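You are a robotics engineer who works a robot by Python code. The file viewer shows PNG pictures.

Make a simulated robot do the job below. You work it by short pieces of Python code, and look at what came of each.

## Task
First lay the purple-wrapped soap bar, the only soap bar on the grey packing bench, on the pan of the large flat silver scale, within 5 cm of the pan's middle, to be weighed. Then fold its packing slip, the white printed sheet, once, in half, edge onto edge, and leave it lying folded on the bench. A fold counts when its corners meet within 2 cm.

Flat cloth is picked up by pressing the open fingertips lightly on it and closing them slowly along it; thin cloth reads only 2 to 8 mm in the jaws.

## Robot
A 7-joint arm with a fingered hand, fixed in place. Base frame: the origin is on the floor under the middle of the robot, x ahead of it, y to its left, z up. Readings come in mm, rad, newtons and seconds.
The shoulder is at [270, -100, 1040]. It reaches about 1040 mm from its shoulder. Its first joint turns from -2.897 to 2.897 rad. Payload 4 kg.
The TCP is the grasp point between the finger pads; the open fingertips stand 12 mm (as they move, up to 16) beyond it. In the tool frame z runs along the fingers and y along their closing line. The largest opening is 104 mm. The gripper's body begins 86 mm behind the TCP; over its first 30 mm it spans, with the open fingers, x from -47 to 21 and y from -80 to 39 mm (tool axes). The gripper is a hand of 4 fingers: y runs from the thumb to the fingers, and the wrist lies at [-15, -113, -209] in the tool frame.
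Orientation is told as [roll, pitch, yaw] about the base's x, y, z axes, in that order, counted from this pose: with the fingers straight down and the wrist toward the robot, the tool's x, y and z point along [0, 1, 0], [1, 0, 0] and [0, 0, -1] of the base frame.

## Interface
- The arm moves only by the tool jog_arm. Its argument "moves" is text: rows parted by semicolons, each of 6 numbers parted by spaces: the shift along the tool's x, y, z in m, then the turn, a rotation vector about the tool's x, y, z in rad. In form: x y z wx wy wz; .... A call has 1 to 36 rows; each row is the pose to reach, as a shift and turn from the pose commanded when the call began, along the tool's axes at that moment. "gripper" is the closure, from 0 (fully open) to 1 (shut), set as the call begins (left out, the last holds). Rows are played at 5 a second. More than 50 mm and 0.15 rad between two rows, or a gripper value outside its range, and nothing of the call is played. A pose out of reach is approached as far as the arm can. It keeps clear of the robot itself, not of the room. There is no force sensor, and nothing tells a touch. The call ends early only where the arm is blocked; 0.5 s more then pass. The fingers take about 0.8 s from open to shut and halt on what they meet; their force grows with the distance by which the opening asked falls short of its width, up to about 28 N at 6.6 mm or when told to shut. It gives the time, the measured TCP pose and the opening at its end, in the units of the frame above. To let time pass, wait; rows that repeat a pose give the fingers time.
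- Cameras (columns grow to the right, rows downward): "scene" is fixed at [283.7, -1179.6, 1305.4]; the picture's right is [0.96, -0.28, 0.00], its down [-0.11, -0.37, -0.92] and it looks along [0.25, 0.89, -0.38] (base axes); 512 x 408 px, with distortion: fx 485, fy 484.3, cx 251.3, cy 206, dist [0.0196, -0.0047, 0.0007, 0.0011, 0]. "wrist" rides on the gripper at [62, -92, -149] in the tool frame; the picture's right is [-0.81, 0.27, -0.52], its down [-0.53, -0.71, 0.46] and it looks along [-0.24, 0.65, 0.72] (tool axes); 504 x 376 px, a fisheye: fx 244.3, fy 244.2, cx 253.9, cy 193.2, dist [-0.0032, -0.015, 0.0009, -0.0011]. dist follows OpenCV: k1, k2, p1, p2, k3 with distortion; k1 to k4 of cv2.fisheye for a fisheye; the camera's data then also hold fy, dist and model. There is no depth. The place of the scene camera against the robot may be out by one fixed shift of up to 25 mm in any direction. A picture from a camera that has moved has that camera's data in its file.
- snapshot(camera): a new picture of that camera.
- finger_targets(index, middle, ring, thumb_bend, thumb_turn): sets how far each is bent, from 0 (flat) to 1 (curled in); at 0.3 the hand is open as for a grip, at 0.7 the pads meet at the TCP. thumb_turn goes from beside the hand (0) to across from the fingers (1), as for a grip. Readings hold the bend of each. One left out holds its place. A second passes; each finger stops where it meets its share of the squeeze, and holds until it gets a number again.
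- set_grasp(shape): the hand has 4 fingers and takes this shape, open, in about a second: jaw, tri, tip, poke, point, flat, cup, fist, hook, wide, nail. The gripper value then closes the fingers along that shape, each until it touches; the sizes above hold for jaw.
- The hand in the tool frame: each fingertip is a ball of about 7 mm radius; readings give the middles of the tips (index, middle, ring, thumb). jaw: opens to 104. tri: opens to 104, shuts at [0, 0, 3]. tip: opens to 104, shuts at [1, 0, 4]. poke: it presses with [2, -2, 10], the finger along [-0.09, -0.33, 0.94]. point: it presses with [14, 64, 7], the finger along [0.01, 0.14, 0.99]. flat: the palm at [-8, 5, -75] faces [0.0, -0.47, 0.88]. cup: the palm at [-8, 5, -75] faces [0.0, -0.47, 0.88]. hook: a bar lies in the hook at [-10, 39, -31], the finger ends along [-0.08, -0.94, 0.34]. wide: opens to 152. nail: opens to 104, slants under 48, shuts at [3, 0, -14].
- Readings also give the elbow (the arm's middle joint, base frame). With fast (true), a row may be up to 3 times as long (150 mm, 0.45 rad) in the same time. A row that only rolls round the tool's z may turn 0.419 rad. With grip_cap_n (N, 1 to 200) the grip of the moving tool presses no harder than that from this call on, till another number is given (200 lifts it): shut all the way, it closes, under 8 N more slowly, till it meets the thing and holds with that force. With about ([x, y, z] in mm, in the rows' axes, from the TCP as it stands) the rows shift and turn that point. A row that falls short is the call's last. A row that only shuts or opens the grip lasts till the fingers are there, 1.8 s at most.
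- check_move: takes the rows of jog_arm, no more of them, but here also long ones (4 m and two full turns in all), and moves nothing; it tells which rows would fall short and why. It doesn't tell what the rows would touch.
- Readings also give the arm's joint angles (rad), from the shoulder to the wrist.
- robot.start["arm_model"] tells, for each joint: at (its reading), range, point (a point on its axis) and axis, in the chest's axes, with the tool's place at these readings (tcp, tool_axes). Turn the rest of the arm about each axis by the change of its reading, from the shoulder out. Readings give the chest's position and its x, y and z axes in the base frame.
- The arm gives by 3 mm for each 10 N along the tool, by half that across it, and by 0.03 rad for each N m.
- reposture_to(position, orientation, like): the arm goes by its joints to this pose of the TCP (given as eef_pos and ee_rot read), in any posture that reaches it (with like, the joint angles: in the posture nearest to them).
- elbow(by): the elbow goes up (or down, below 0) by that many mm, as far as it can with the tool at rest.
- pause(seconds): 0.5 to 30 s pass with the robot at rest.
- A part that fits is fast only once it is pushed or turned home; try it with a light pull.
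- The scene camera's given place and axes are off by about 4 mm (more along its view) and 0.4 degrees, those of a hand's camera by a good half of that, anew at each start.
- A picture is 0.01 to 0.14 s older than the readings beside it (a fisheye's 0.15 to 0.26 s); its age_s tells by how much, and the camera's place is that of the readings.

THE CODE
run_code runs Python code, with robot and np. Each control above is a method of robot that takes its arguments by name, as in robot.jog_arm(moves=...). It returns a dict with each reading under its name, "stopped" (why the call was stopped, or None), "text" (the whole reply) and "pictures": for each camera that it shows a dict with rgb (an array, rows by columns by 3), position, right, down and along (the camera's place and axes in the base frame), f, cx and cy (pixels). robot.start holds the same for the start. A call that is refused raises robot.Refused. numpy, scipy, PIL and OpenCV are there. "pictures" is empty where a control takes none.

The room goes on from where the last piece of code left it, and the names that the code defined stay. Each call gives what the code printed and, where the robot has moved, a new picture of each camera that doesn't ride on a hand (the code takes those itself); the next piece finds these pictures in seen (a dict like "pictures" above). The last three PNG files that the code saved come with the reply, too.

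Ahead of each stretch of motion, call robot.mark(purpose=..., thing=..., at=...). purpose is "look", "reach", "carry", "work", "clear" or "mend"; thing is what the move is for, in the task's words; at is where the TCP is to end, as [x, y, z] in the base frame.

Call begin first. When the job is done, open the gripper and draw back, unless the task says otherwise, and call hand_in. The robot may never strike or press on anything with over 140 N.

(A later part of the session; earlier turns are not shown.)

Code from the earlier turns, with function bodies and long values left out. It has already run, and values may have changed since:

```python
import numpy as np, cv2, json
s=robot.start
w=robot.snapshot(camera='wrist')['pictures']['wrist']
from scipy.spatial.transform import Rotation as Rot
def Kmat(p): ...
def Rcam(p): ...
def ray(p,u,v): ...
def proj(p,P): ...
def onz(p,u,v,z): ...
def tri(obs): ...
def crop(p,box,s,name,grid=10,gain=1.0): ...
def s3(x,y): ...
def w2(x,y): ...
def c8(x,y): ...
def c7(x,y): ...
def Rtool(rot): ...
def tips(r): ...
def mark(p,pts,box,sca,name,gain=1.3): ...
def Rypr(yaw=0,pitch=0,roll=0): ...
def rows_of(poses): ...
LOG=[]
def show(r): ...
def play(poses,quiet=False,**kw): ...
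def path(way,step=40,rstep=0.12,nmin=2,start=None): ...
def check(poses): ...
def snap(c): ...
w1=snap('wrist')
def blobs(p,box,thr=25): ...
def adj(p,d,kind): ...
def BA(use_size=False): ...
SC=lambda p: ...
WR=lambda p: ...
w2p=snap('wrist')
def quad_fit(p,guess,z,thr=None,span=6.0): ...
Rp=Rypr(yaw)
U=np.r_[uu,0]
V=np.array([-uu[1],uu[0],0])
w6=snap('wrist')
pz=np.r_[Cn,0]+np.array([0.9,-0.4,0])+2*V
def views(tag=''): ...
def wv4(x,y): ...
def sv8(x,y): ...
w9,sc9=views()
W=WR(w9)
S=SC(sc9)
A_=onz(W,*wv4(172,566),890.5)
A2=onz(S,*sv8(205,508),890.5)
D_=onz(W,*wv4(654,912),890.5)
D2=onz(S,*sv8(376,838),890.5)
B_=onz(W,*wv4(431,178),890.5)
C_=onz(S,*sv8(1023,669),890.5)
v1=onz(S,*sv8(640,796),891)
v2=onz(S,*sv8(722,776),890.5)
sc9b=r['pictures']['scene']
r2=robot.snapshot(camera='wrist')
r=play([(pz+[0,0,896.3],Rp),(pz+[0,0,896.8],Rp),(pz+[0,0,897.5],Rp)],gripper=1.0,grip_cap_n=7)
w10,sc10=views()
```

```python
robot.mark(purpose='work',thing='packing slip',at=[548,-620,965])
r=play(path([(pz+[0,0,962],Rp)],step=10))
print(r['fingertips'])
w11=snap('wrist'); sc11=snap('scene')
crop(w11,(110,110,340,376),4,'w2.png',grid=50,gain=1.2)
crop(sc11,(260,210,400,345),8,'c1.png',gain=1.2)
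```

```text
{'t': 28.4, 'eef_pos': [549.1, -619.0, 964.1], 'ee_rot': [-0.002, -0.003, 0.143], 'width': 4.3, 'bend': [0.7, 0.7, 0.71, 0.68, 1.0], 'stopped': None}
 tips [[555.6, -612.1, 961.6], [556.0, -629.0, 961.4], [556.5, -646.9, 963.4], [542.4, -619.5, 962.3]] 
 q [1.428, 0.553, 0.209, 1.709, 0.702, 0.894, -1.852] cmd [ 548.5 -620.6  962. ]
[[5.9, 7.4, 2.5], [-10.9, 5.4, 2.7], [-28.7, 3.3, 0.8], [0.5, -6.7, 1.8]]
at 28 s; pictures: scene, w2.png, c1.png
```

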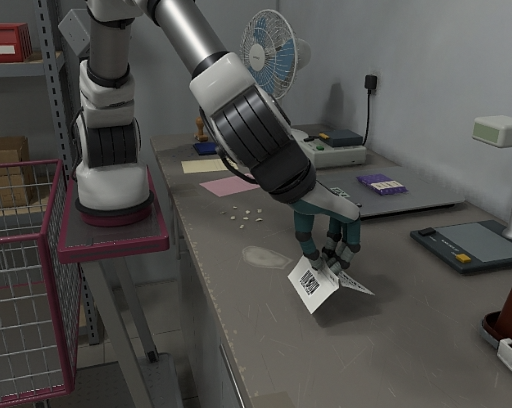

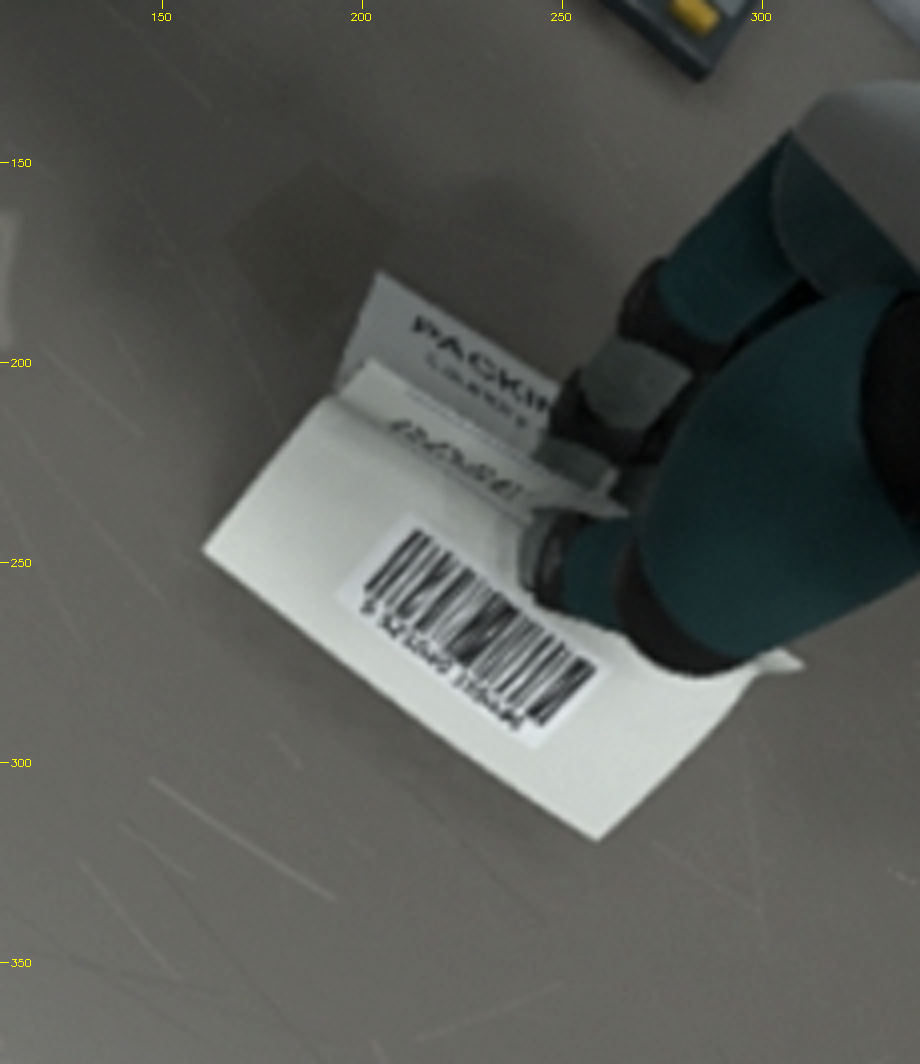

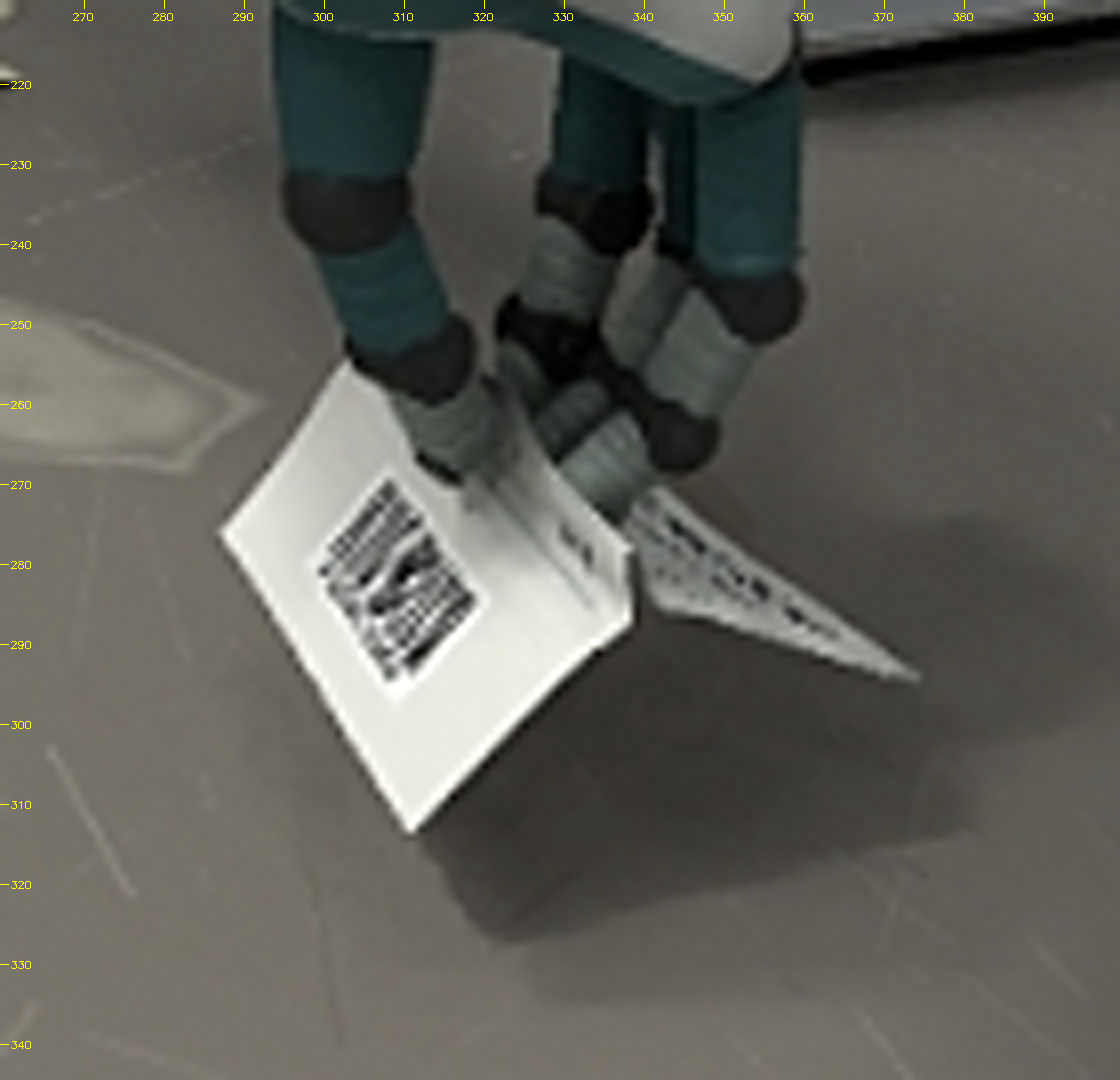

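```python
W=WR(w11);S=SC(sc11)
def s8(x,y): return (260+(x+.5)/8-.5,210+(y+.5)/8-.5)
tcp=np.array(LOG[-1]['eef_pos'])
def loc(P): d=np.array(P)-tcp; return np.array([d@U,d@V,d[2]]).round(1)
def onv(p,u,v,vv):
    d=ray(p,u,v); t=(vv-(p['position']-tcp)@V)/(d@V); return p['position']+t*d
for n,a,b in (('A',(201,550),(219,532)),('D',(598,842),(410,835)),('apex-',(805,665),(632,550))):
    X,e=tri([(W,*wv4(*a)),(S,*s8(*b))]); print(n,loc(X),e)
for vv in (-52,-55,-58):
    print(vv,[ (n,loc(onv(S,*s8(*q),vv))) for n,q in (('D',(410,835)),('val1',(635,625)),('apex',(632,550)),('val2',(655,607)),('C',(922,680)))])
for vv in (47,50,53):
    print(vv,[ (n,loc(onv(W,*wv4(*q),vv))) for n,q in (('A',(201,550)),('val1',(328,396)),('apex',(368,357)),('val2',(333,385)),('B',(379,270)))])
crop(sc11,(310,250,380,310),16,'c1.png',gain=1.4)
crop(w11,(170,165,270,250),10,'w2.png',gain=1.5)
```

```text
A [-25.   54.2 -46.5] [0.7 0.7]
D [-44.8 -49.9 -43.3] [0.7 0.7]
apex- [ -8.5 -56.    6.5] [1. 1.]
-52 [('D', array([-46.9, -52. , -41.7])), ('val1', array([ -4.7, -52. , -11.9])), ('apex', array([ -6.5, -52. ,   3.1])), ('val2', array([ -0.9, -52. ,  -9.3])), ('C', array([ 57.4, -52. , -39.4]))]
-55 [('D', array([-48.8, -55. , -39.2])), ('val1', array([ -6.9, -55. ,  -9.6])), ('apex', array([ -8.6, -55. ,   5.3])), ('val2', array([ -3.1, -55. ,  -7.1])), ('C', array([ 54.8, -55. , -37. ]))]
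-58 [('D', array([-50.7, -58. , -36.7])), ('val1', array([ -9.1, -58. ,  -7.3])), ('apex', array([-10.8, -58. ,   7.5])), ('val2', array([ -5.3, -58. ,  -4.8])), ('C', array([ 52.2, -58. , -34.5]))]
47 [('A', array([  39.7,   47. , -230.1])), ('val1', array([ 15.3,  47. , -33.3])), ('apex', array([ 5.3, 47. ,  2.2])), ('val2', array([ 19.9,  47. , -35.9])), ('B', array([ 108.6,   47. , -104.7]))]
50 [('A', array([  12.3,   50. , -151.7])), ('val1', array([-6.9, 50. ,  4.1])), ('apex', array([-14.8,  50. ,  32.2])), ('val2', array([-3.3, 50. ,  2. ])), ('B', array([ 66.9,  50. , -52.5]))]
53 [('A', array([-15. ,  53. , -73.3])), ('val1', array([-29.2,  53. ,  41.4])), ('apex', array([-35. ,  53. ,  62.2])), ('val2', array([-26.5,  53. ,  39.9])), ('B', array([25.2, 53. , -0.2]))]
at 28 s; pictures: c1.png, w2.png
```

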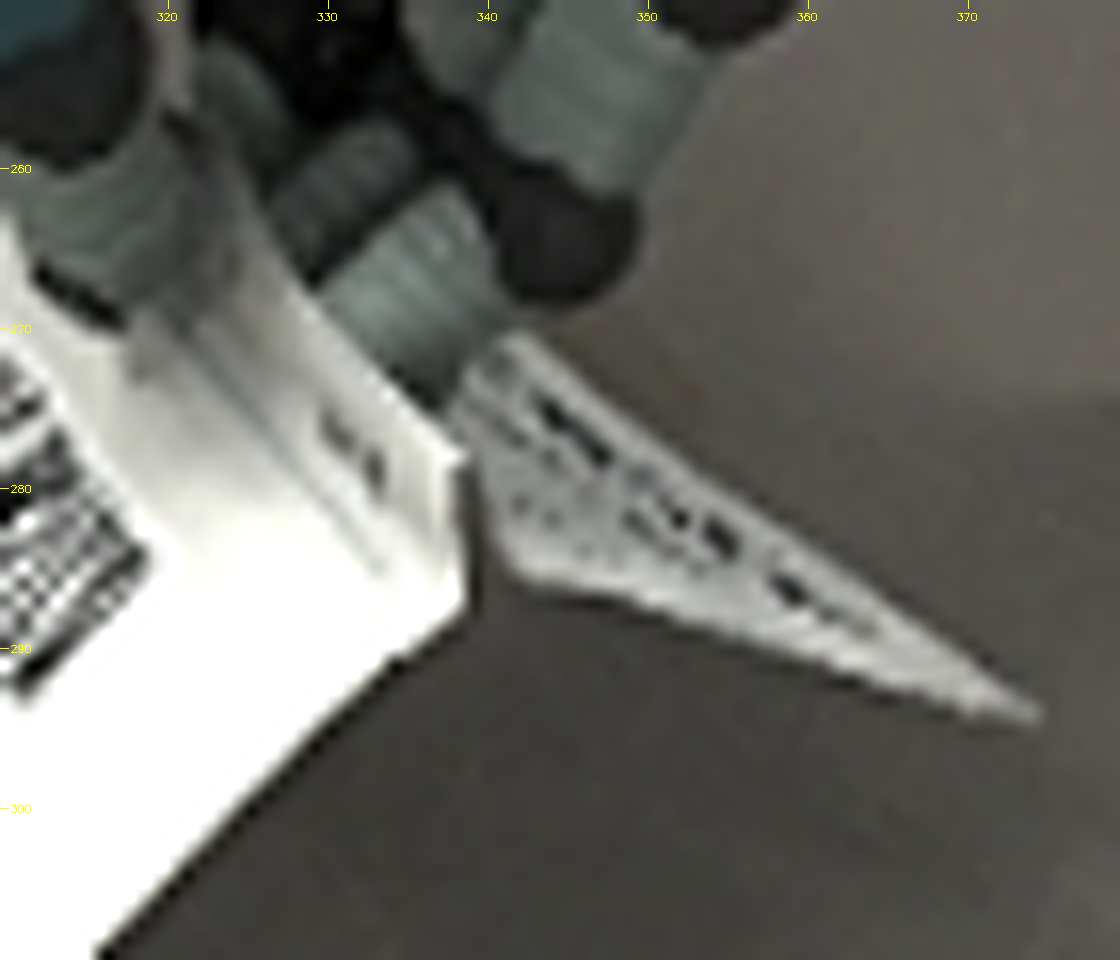

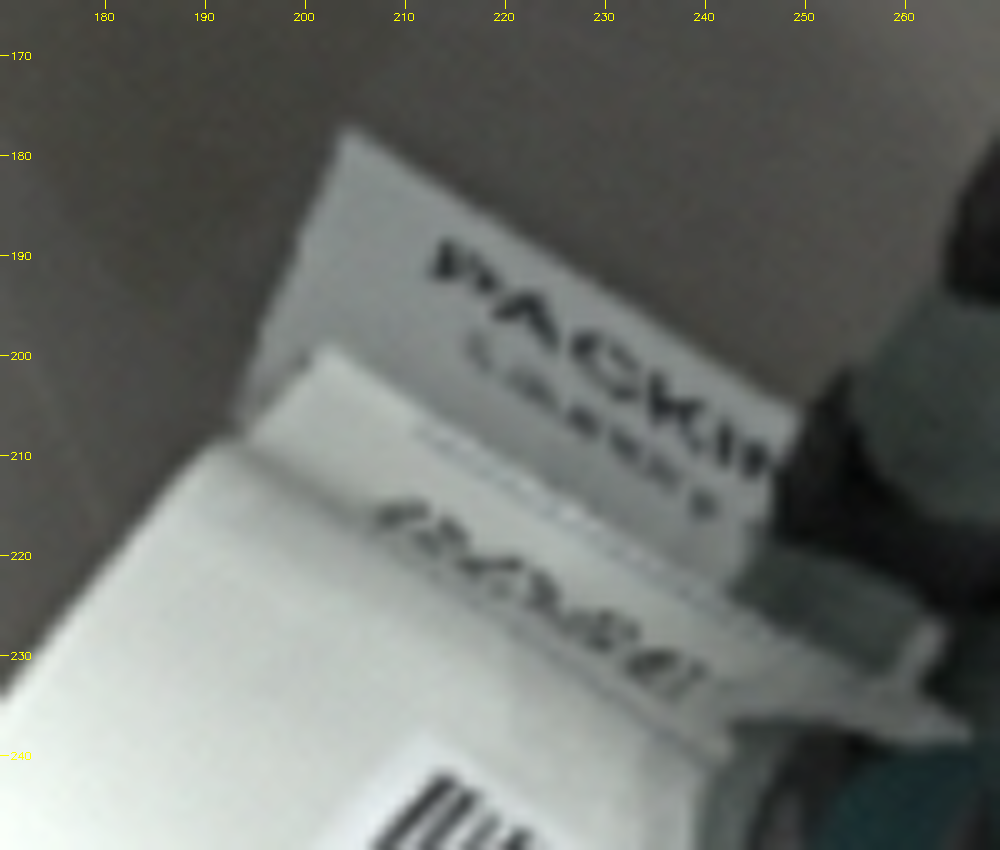

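```python
kn=[]
for n,q,rad in (('tip',(595,490),7),('DIP',(680,432),8),('PIP',(765,305),9.5),('MCP',(765,95),11)):
    l=loc(onv(S,*s8(*q),-28.5)); kn.append((l[0],l[2],rad)); print(n,l)
for th in (45,55,60,65,70):
    t=np.radians(th); print(th,[round(-u*np.sin(t)+z*np.cos(t)-r_,1) for u,z,r_ in kn])
print('brown top',tri([(WR(w1),383,106),(WR(w2p),406,85),(WR(w),360.5,91.5),(WR(w6),407,101)]))
print('brown top2',tri([(WR(w1),419,158),(WR(w),395,148)]))
def Rt(th,base=None): return Rot.from_rotvec(V*np.radians(th)).as_matrix()@(Rp if base is None else base)
for th in (55,60,65,70,75):
    print(th); check([(pz+[0,0,962]-20*U,Rt(th)),(pz+[0,0,915]+40*U,Rt(min(th,60)))])
```

```text
tip [  1.9 -28.5   0. ]
DIP [ 18.8 -28.5   7.5]
PIP [ 34.5 -28.5  28.8]
MCP [ 30.6 -28.5  69.5]
45 [np.float64(-8.3), np.float64(-16.0), np.float64(-13.5), np.float64(16.5)]
55 [np.float64(-8.6), np.float64(-19.1), np.float64(-21.2), np.float64(3.8)]
60 [np.float64(-8.6), np.float64(-20.5), np.float64(-25.0), np.float64(-2.8)]
65 [np.float64(-8.7), np.float64(-21.9), np.float64(-28.6), np.float64(-9.4)]
70 [np.float64(-8.8), np.float64(-23.1), np.float64(-32.1), np.float64(-16.0)]
brown top (array([ 964.2, -758.1, 1034.8]), array([3. , 1.9, 3.6, 2.8]))
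brown top2 (array([ 421.7, -678.7, 1130.8]), array([1.3, 1.3]))
55
every row is in reach
fingertips at the last pose, as now bent (base frame): [[588.0, -608.0, 909.0], [590.0, -624.0, 910.0], [593.0, -641.0, 914.0], [581.0, -614.0, 921.0]]
60
every row is in reach
fingertips at the last pose, as now bent (base frame): [[587.0, -608.0, 909.0], [589.0, -625.0, 910.0], [593.0, -641.0, 914.0], [582.0, -613.0, 922.0]]
65
every row is in reach
fingertips at the last pose, as now bent (base frame): [[587.0, -608.0, 909.0], [589.0, -625.0, 910.0], [593.0, -641.0, 914.0], [582.0, -613.0, 922.0]]
70
every row is in reach
fingertips at the last pose, as now bent (base frame): [[587.0, -608.0, 909.0], [589.0, -625.0, 910.0], [593.0, -641.0, 914.0], [582.0, -613.0, 922.0]]
75
every row is in reach
fingertips at the last pose, as now bent (base frame): [[587.0, -608.0, 909.0], [589.0, -625.0, 910.0], [593.0, -641.0, 914.0], [582.0, -613.0, 922.0]]
at 28 s; pictures: scene
```

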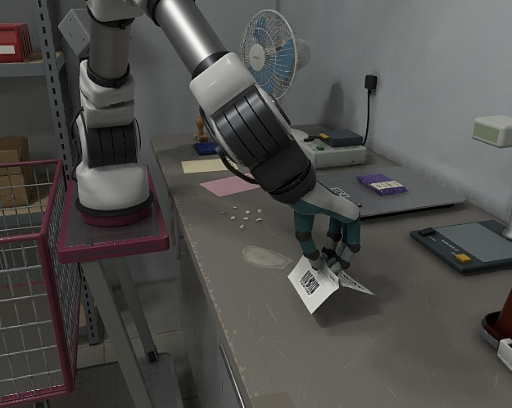

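```python
def P_(u,z,v=0): return pz+u*U+v*V+np.array([0,0,z])
way=[(P_(-22,964),Rt(72))]
p1=path(way,step=20,rstep=0.125)
way2=[(P_(-16,951),Rt(72)),(P_(0,941),Rt(68)),(P_(15,928),Rt(62)),(P_(26,915),Rt(55))]
p2=path(way2,step=9,rstep=0.08,start=p1[-1])
print(len(p1),len(p2)); check(p1+p2)
robot.mark(purpose='work',thing='packing slip',at=[float(x) for x in P_(26,916)])
r=play(p1+p2)
print(r['fingertips'])
w12=snap('wrist'); sc12=snap('scene')
crop(w12,(110,110,340,376),4,'w2.png',grid=50,gain=1.2)
crop(sc12,(260,230,400,365),8,'c1.png',gain=1.2)
```

```text
11 9
every row is in reach
fingertips at the last pose, as now bent (base frame): [[574.0, -610.0, 909.0], [576.0, -626.0, 910.0], [579.0, -643.0, 914.0], [567.0, -616.0, 921.0]]
{'t': 32.8, 'eef_pos': [573.5, -615.9, 916.2], 'ee_rot': [0.001, 0.965, 0.142], 'width': 4.2, 'bend': [0.7, 0.7, 0.71, 0.68, 1.0], 'stopped': None}
 tips [[572.9, -609.2, 908.7], [576.7, -626.5, 908.8], [578.7, -644.1, 913.0], [568.8, -616.2, 919.9]] 
 q [0.763, 0.787, -0.22, 1.405, -0.136, 1.117, -1.004] cmd [ 574.3 -616.9  915. ]
[[6.7, 6.4, 4.0], [-10.9, 7.0, 2.8], [-28.7, 3.3, 0.8], [0.4, -5.7, 1.7]]
at 33 s; pictures: scene, w2.png, c1.png
```

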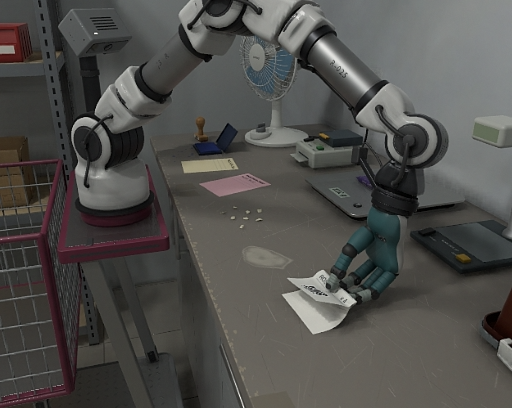

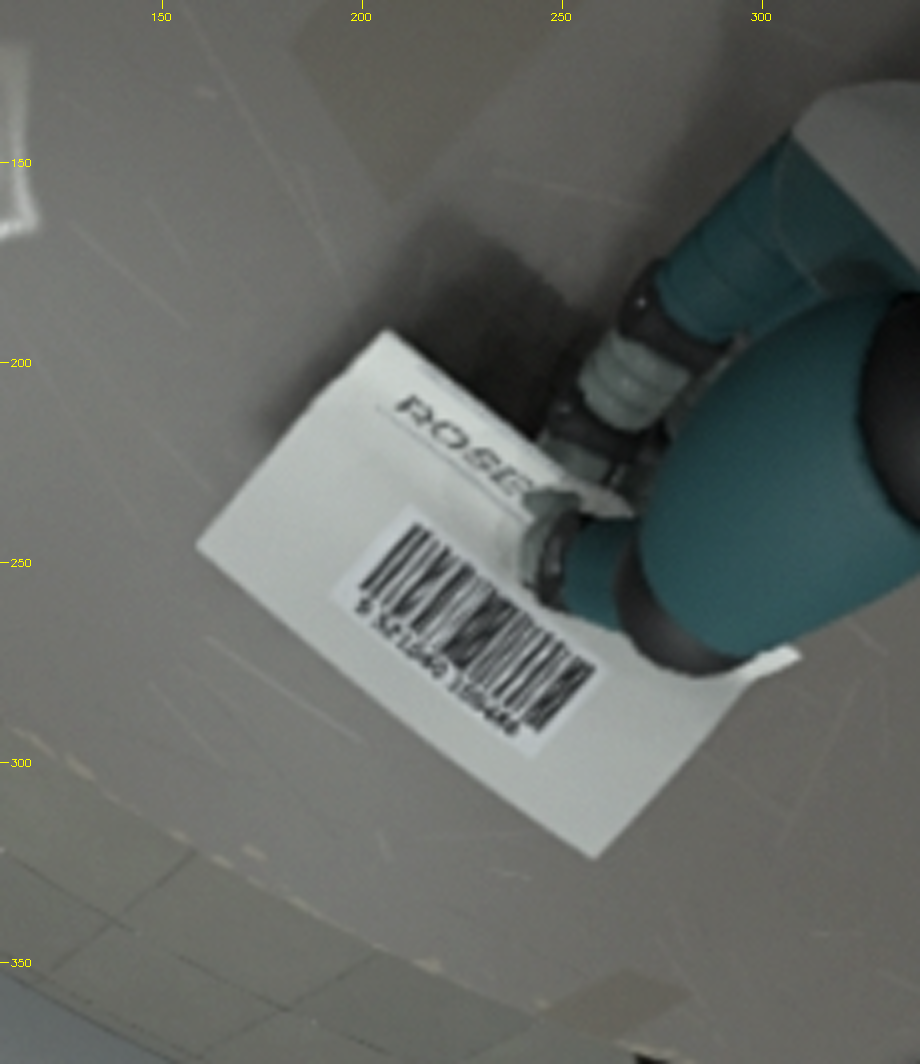

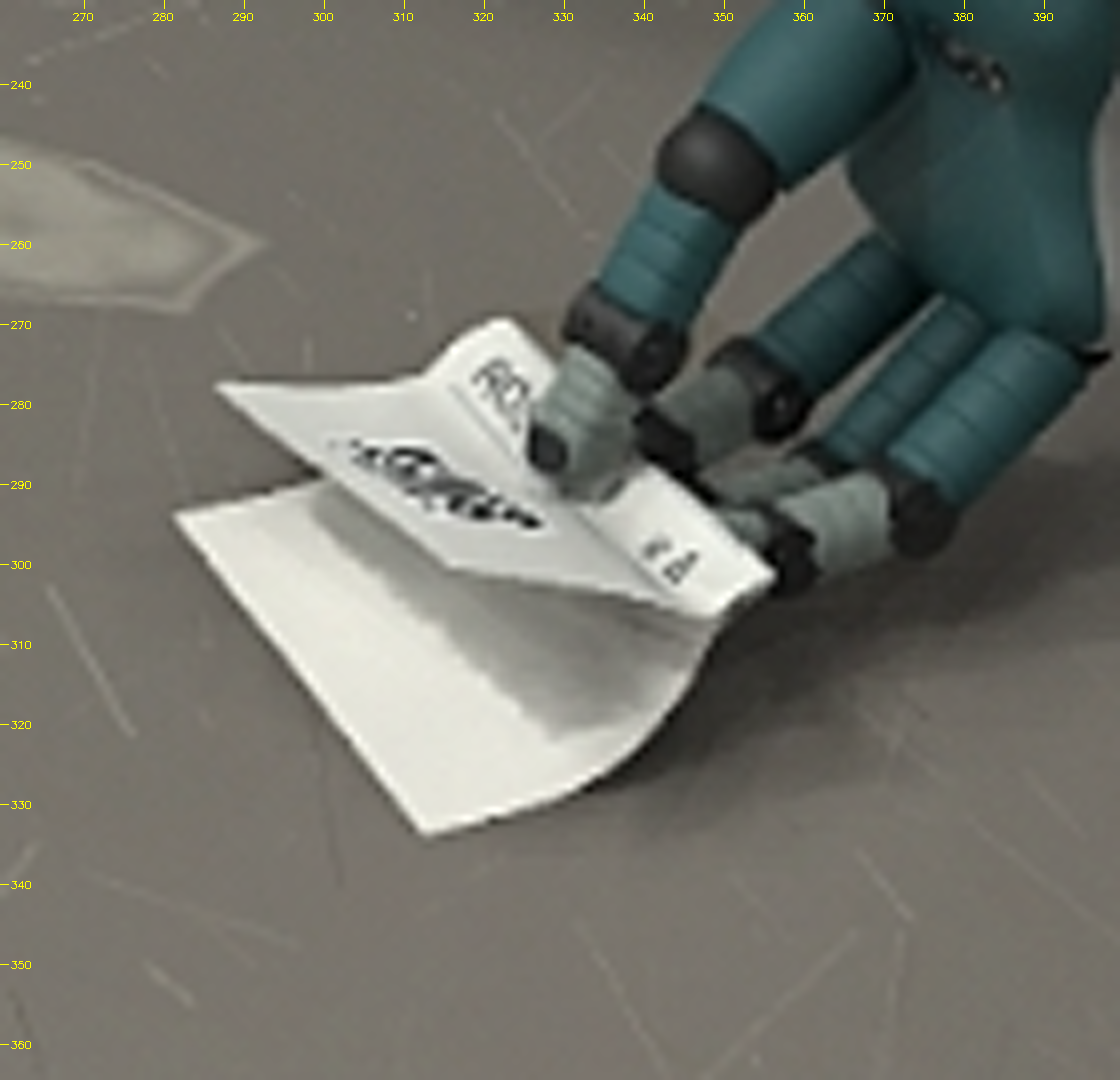

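```python
robot.mark(purpose='clear',thing='packing slip',at=[574,-616,916])
r=robot.finger_targets(thumb_bend=0.56); LOG.append(r); show(r); print(r['fingertips'])
w13=snap('wrist'); sc13=snap('scene')
crop(w13,(110,110,340,376),4,'w2.png',grid=50,gain=1.2)
crop(sc13,(260,230,400,365),8,'c1.png',gain=1.2)
```

```text
{'t': 34.0, 'eef_pos': [573.4, -616.0, 916.4], 'ee_rot': [-0.001, 0.965, 0.14], 'width': 13.3, 'bend': [0.71, 0.71, 0.71, 0.64, 1.0], 'stopped': None}
 tips [[572.6, -611.3, 912.7], [575.3, -626.4, 910.9], [578.6, -644.2, 913.2], [556.5, -621.6, 934.5]] 
 q [0.763, 0.787, -0.22, 1.405, -0.136, 1.117, -1.004] cmd [ 574.3 -616.9  915. ]
[[4.8, 3.0, 2.2], [-10.6, 4.8, 2.8], [-28.7, 3.3, 0.8], [-3.2, -24.9, 4.1]]
at 34 s; pictures: scene, w2.png, c1.png
```

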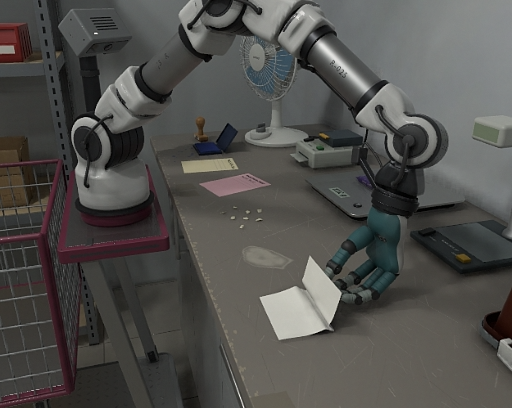

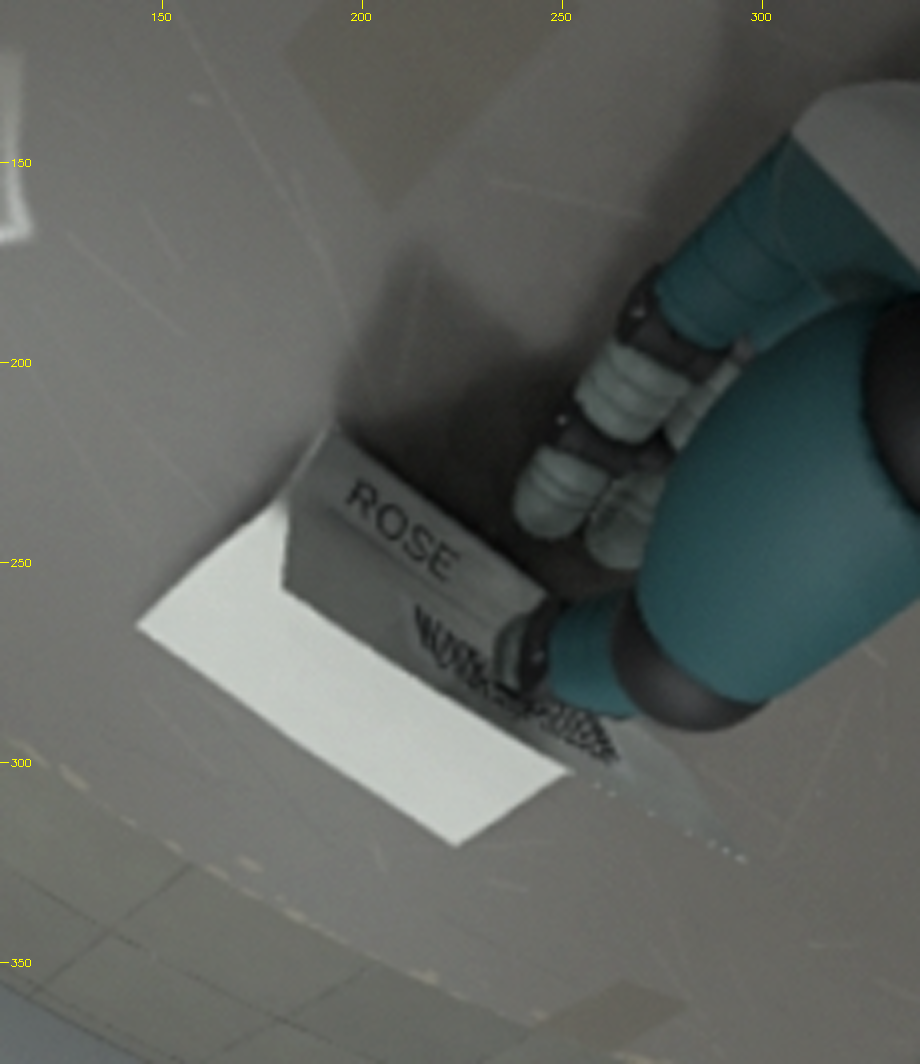

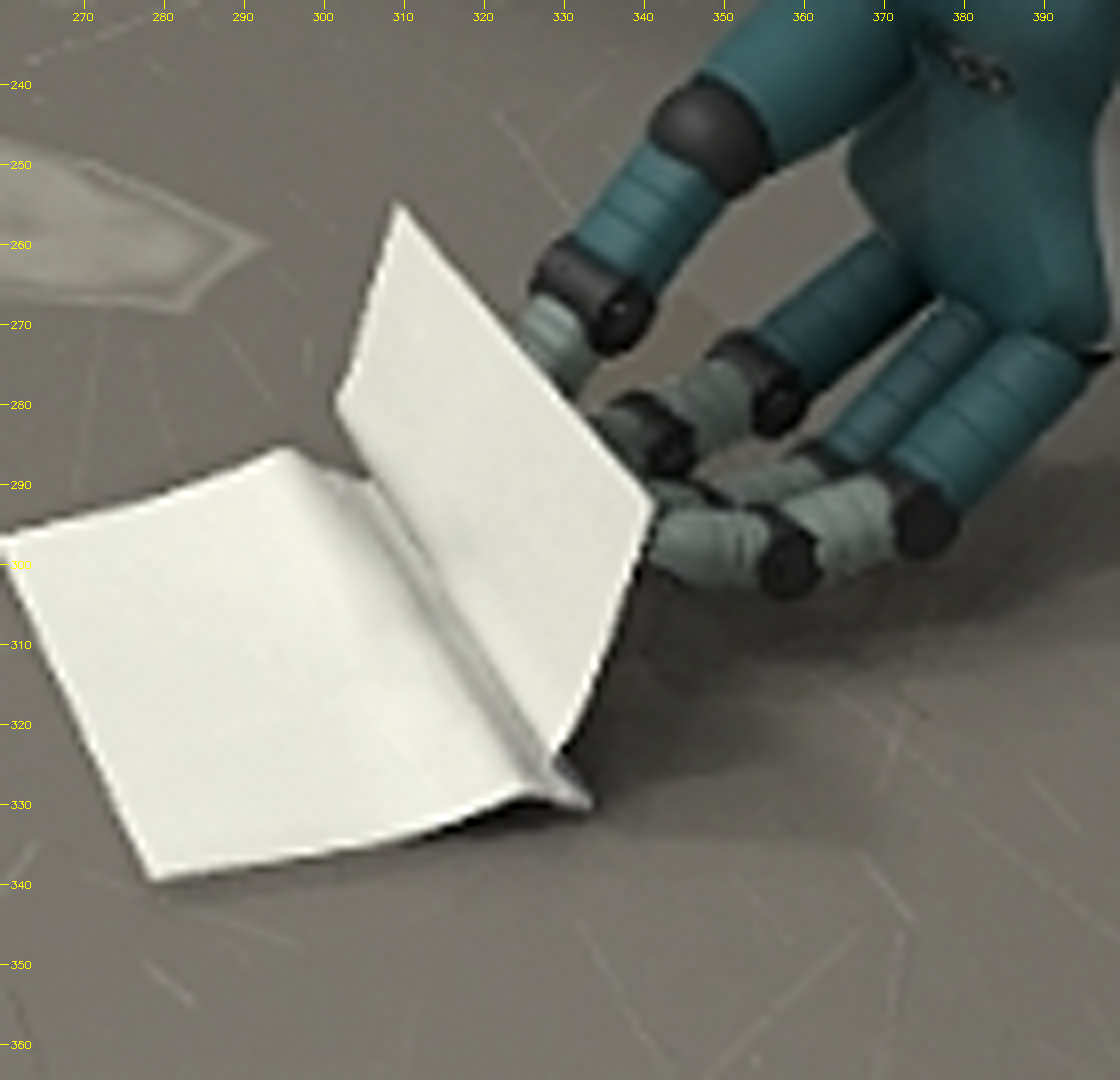

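```python
W=WR(w13);S=SC(sc13)
def s8b(x,y): return (260+(x+.5)/8-.5,230+(y+.5)/8-.5)
tcp=np.array([pz[0],pz[1],890.])
for n,a,b in (('B',(135,627),(-5,540)),('C',(456,847),(150,882)),('A',(282,587),(398,203)),('D',(750,862),(655,503)),('val1+',(290,495),(336,402))):
    X,e=tri([(W,*wv4(*a)),(S,*s8b(*b))]); print(n,X,loc(X),e)
print('apex+',loc(onz(W,*wv4(328,425),891)),'apex-',loc(onz(S,*s8b(592,807),891)))
print('B',loc(onz(W,*wv4(135,627),890.5)),'C',loc(onz(S,*s8b(150,882),890.5)))
for vv in (-50,-53,-56):
    print(vv,[ (n,loc(onv(S,*s8b(*q),vv)).tolist()) for n,q in (('C',(150,882)),('m',(400,840)),('val2',(525,787)),('apex',(592,807)),('val1',(552,760)),('m',(600,668)),('D',(655,503)))])
print('tips',[loc(t) for t in tips(LOG[-1])])
crop(sc13,(300,300,350,345),20,'c1.png',gain=1.1)
crop(w13,(135,200,305,335),7,'w2.png',gain=1.5)
```

```text
B [ 469.8 -573.2  890.3] [-71.   58.3   0.3] [0.3 0.3]
C [ 465.5 -678.8  890.6] [-90.6 -45.5   0.6] [0.9 0.9]
A [ 548.8 -577.   952.9] [ 6.6 43.1 62.9] [1. 1.]
D [ 551.8 -682.4  951.5] [ -5.7 -61.6  61.5] [1.4 1.4]
val1+ [ 538.4 -576.   910.4] [-3.6 45.6 20.4] [1.1 1.1]
apex+ [ 5.3 44.4  1. ] apex- [-13.3 -58.5   1. ]
B [-70.6  58.2   0.5] C [-91.  -44.5   0.5]
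-50 [('C', [-94.0, -50.0, 5.4]), ('m', [-46.1, -50.0, -1.4]), ('val2', [-21.4, -50.0, 1.9]), ('apex', [-7.2, -50.0, -6.8]), ('val1', [-16.2, -50.0, 5.9]), ('m', [-7.6, -50.0, 22.3]), ('D', [1.1, -50.0, 53.1])]
-53 [('C', [-95.6, -53.0, 8.1]), ('m', [-48.0, -53.0, 1.3]), ('val2', [-23.5, -53.0, 4.6]), ('apex', [-9.4, -53.0, -4.0]), ('val1', [-18.3, -53.0, 8.6]), ('m', [-9.8, -53.0, 24.9]), ('D', [-1.1, -53.0, 55.5])]
-56 [('C', [-97.2, -56.0, 10.8]), ('m', [-49.9, -56.0, 4.0]), ('val2', [-25.6, -56.0, 7.2]), ('apex', [-11.5, -56.0, -1.3]), ('val1', [-20.4, -56.0, 11.2]), ('m', [-12.0, -56.0, 27.4]), ('D', [-3.3, -56.0, 57.8])]
tips [array([25.2,  5.8, 22.7]), array([25.7, -9.6, 20.9]), array([ 26.4, -27.7,  23.2]), array([ 7.7, -2.1, 44.5])]
at 34 s; pictures: c1.png, w2.png
```

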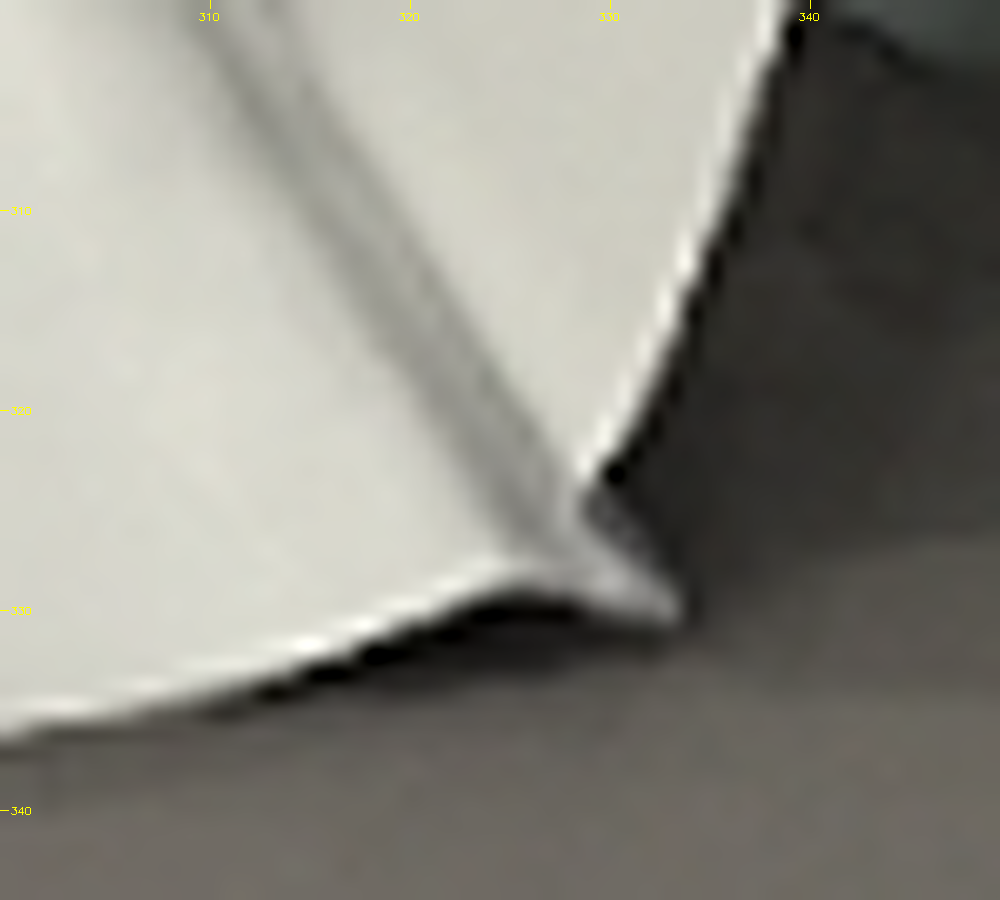

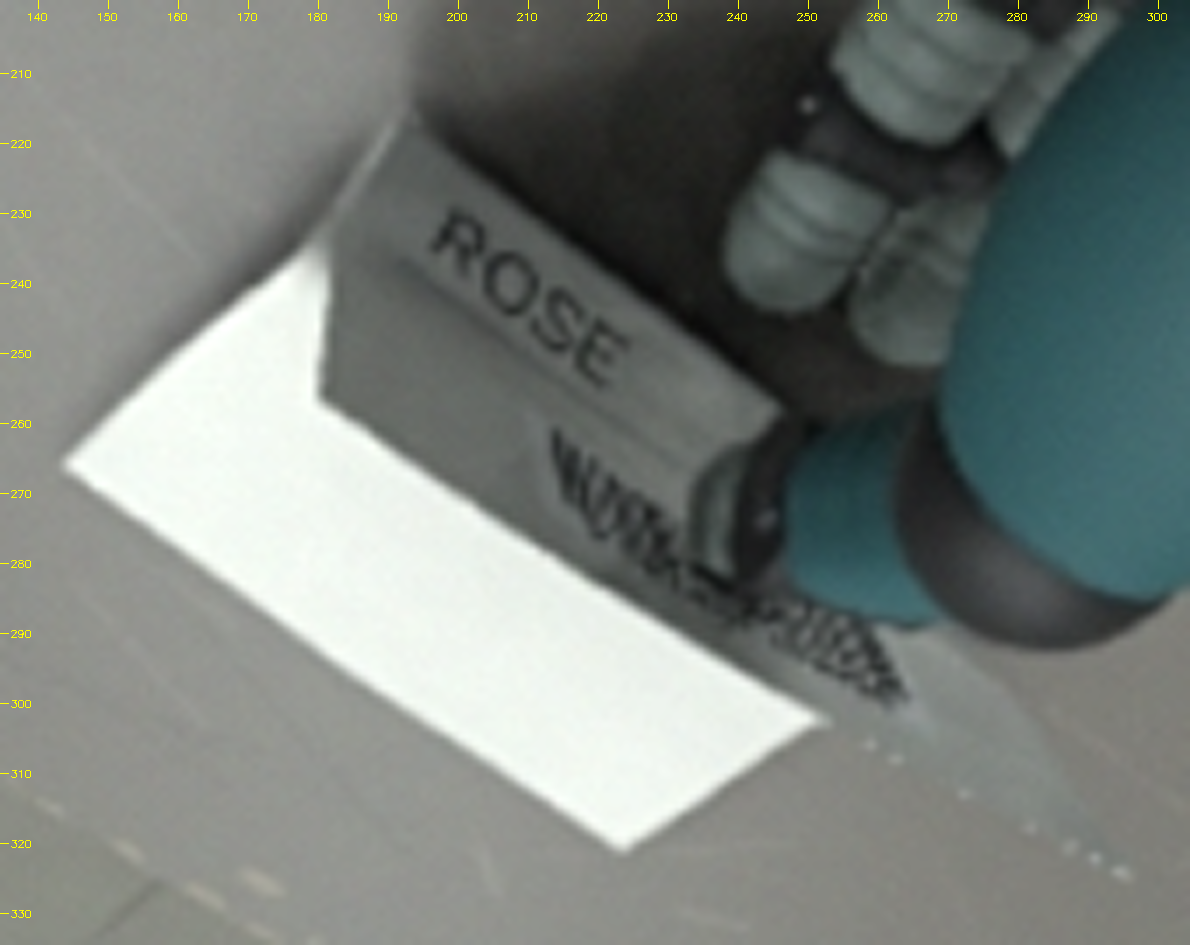

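```python
def setframe(M_,yaw_):
    global M,Ys,Us,Vs
    M=np.array([M_[0],M_[1],890.]); Ys=yaw_; a=np.radians(yaw_); Us=np.array([np.cos(a),np.sin(a),0]); Vs=np.array([-np.sin(a),np.cos(a),0])
setframe(tcp-4*U-7*V,-1.9)
def Rsh(tilt,roll=0): return Rot.from_rotvec(Us*np.radians(roll)).as_matrix()@Rot.from_rotvec(Vs*np.radians(tilt)).as_matrix()@Rypr(Ys)
FT=np.array([-11.1,58.7,2.4])
OFF=np.array([0.8,-0.8,-2.0])   # command minus reading, as seen here
def Fpose(s_,v_,z_,tilt=15,roll=4.5,pt=None):
    R=Rsh(tilt,roll); return (M-s_*Us+v_*Vs+[0,0,z_]-R@(FT if pt is None else pt)+OFF,R)
def sloc(P): d=np.array(P)-M; return np.array([-d@Us,d@Vs,d[2]]).round(1)
OPEN=np.array(s['fingertips'])
for roll in (0,4.5,-4.5):
    p,R=Fpose(0,0,7,15,roll); print(roll,[sloc(p-OFF+R@t).tolist() for t in OPEN])
print([sloc(t) for t in tips(LOG[-1])])
```

```text
0 [[1.3, 17.3, 6.3], [-0.1, -0.0, 5.9], [-1.3, -17.6, 9.3], [113.4, 10.5, 37.3]]
4.5 [[1.3, 17.3, 7.7], [-0.1, 0.1, 5.9], [-1.3, -17.7, 7.9], [113.4, 8.1, 38.0]]
-4.5 [[1.3, 17.2, 5.0], [-0.1, -0.1, 5.9], [-1.3, -17.4, 10.7], [113.4, 12.8, 36.4]]
[array([-26.5,  17.8,  22.7]), array([-29.7,   2.7,  20.9]), array([-33.6, -15. ,  23.2]), array([-10.7,   6.9,  44.5])]
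at 34 s; pictures: none, as the robot has not moved
```

```python
FT=np.array([-11.1,59.1,3.4])
robot.mark(purpose='clear',thing='packing slip',at=[float(x) for x in P_(30,962)])
pA=path([(P_(31,935),Rt(52)),(P_(28,962),Rt(42))],step=20)
way=[Fpose(-36,0,42,22),Fpose(-12,0,25),Fpose(-3,0,16)]
pB=path(way,step=22,start=pA[-1])
pC=[Fpose(1,0,13.5),Fpose(5,0,11.3),Fpose(8,0,9.3),Fpose(10,0,7),Fpose(10,0,5),Fpose(10,0,3.5),Fpose(10,0,3.5)]
print(len(pA),len(pB)); check(pA+pB+pC)
r=play(pA,quiet=True)
robot.mark(purpose='work',thing='packing slip',at=[float(x) for x in pC[-1][0]])
r=play(pB+pC,gripper=0.0)
print([sloc(t).tolist() for t in tips(r)])
def views2():
    wv=snap('wrist'); sv=snap('scene')
    crop(wv,(150,130,350,330),5,'w2.png',grid=20,gain=1.2)
    crop(sv,(240,230,380,365),8,'c1.png',gain=1.1)
    return wv,sv
w14,sc14=views2()
```

```text
4 7
every row is in reach
fingertips at the last pose, as now bent (base frame): [[482.0, -611.0, 910.0], [483.0, -627.0, 907.0], [481.0, -644.0, 910.0], [452.0, -618.0, 915.0]]
{'t': 38.7, 'eef_pos': [480.5, -616.9, 915.8], 'ee_rot': [0.08, 0.254, -0.014], 'width': 96.2, 'bend': [0.3, 0.3, 0.3, 0.34, 0.98], 'stopped': None}
 tips [[536.8, -611.3, 898.8], [536.1, -627.7, 896.2], [536.7, -645.3, 897.9], [423.1, -616.4, 929.2]] 
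 q [1.354, 0.572, 0.072, 1.751, 0.496, 0.829, -1.587] cmd [ 480.5 -617.1  910.9]
[[9.3, 16.5, 8.8], [9.5, 0.1, 6.2], [8.3, -17.5, 7.9], [122.8, 7.7, 39.2]]
at 41 s; pictures: scene, w2.png, c1.png
```

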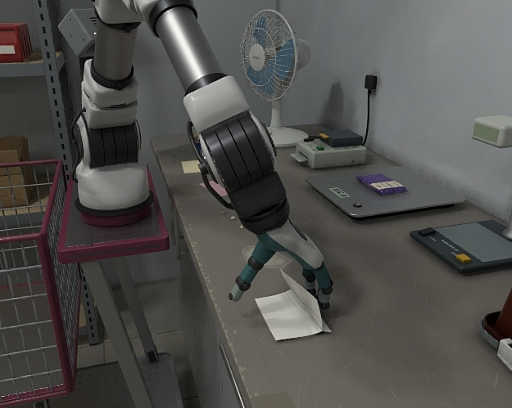

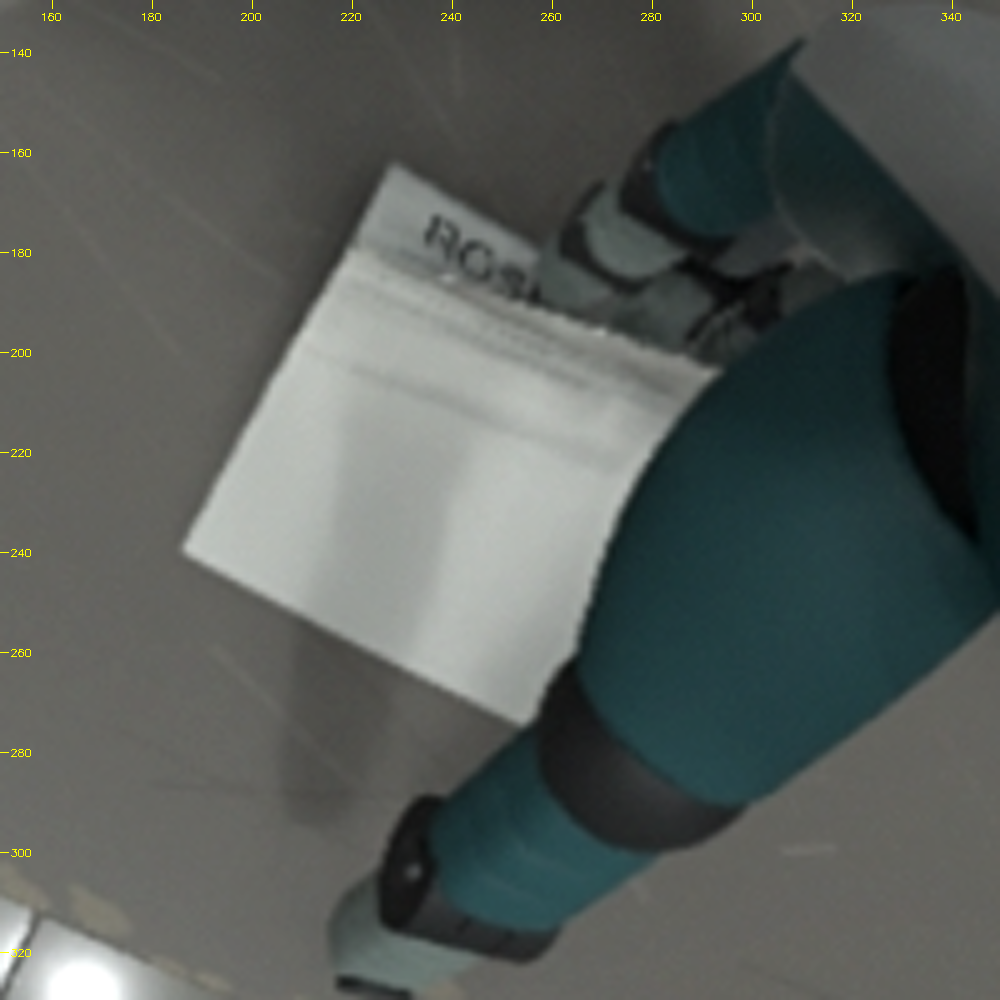

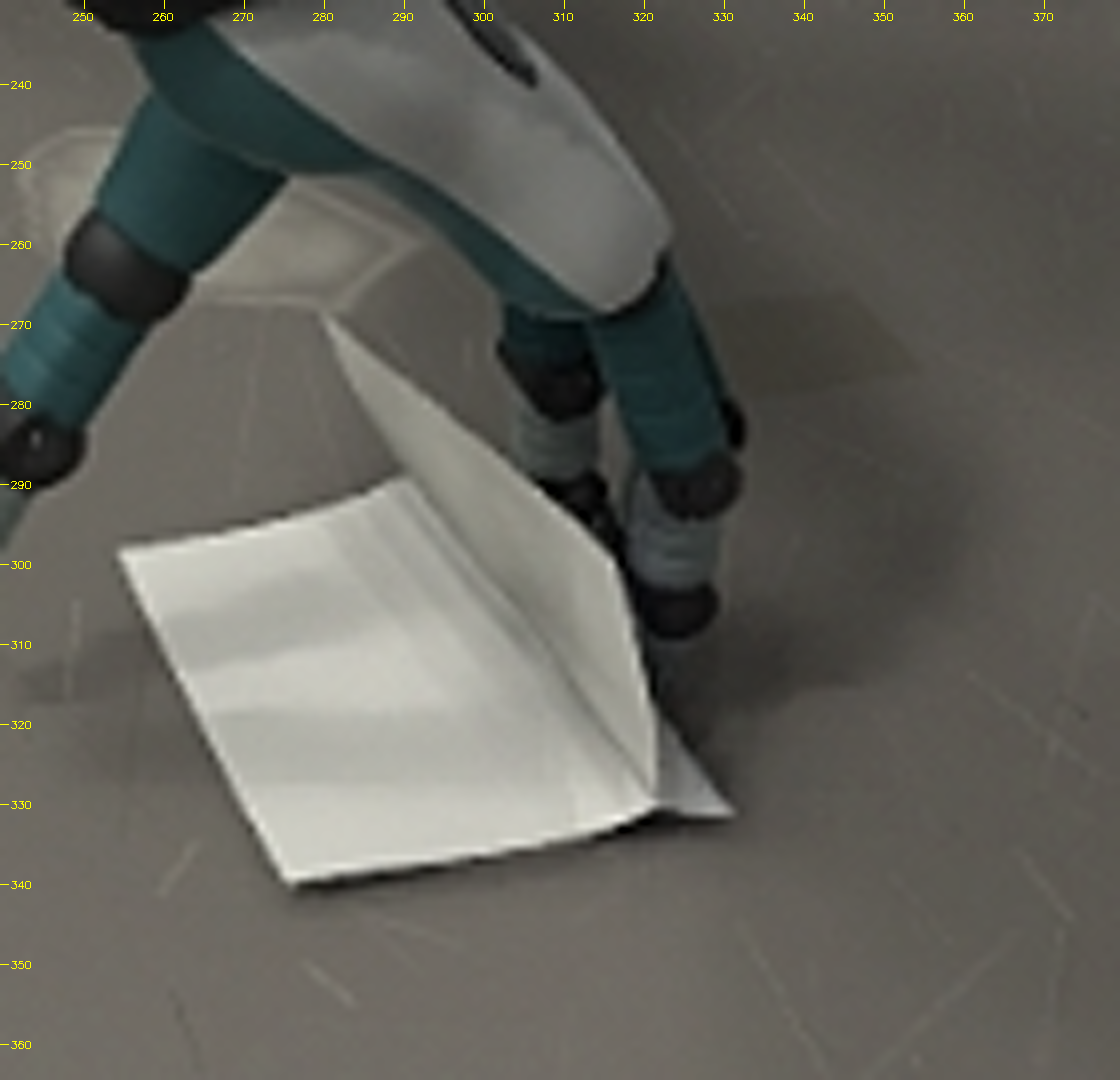

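```python
robot.mark(purpose='work',thing='packing slip',at=[float(x) for x in Fpose(10,0,4,0)[0]])
r=robot.finger_targets(index=0.55,ring=0.55,thumb_bend=0.2); LOG.append(r); show(r); print(r['fingertips']); print([sloc(t).tolist() for t in tips(r)])
w15,sc15=views2()
```

```text
{'t': 42.5, 'eef_pos': [480.5, -617.1, 916.0], 'ee_rot': [0.08, 0.253, -0.015], 'width': 97.0, 'bend': [0.39, 0.3, 0.4, 0.26, 0.97], 'stopped': None}
 tips [[522.2, -610.2, 898.6], [536.1, -628.0, 896.5], [522.0, -646.5, 898.7], [414.9, -617.1, 935.2]] 
 q [1.356, 0.572, 0.073, 1.751, 0.497, 0.827, -1.588] cmd [ 480.5 -617.1  910.9]
[[7.0, 44.6, 7.0], [-10.4, 58.9, 4.1], [-29.2, 44.9, 3.9], [-0.8, -68.3, -2.2]]
[[24.0, 17.2, 8.6], [9.5, -0.2, 6.5], [23.0, -19.2, 8.7], [131.0, 6.7, 45.2]]
at 43 s; pictures: scene, w2.png, c1.png
```

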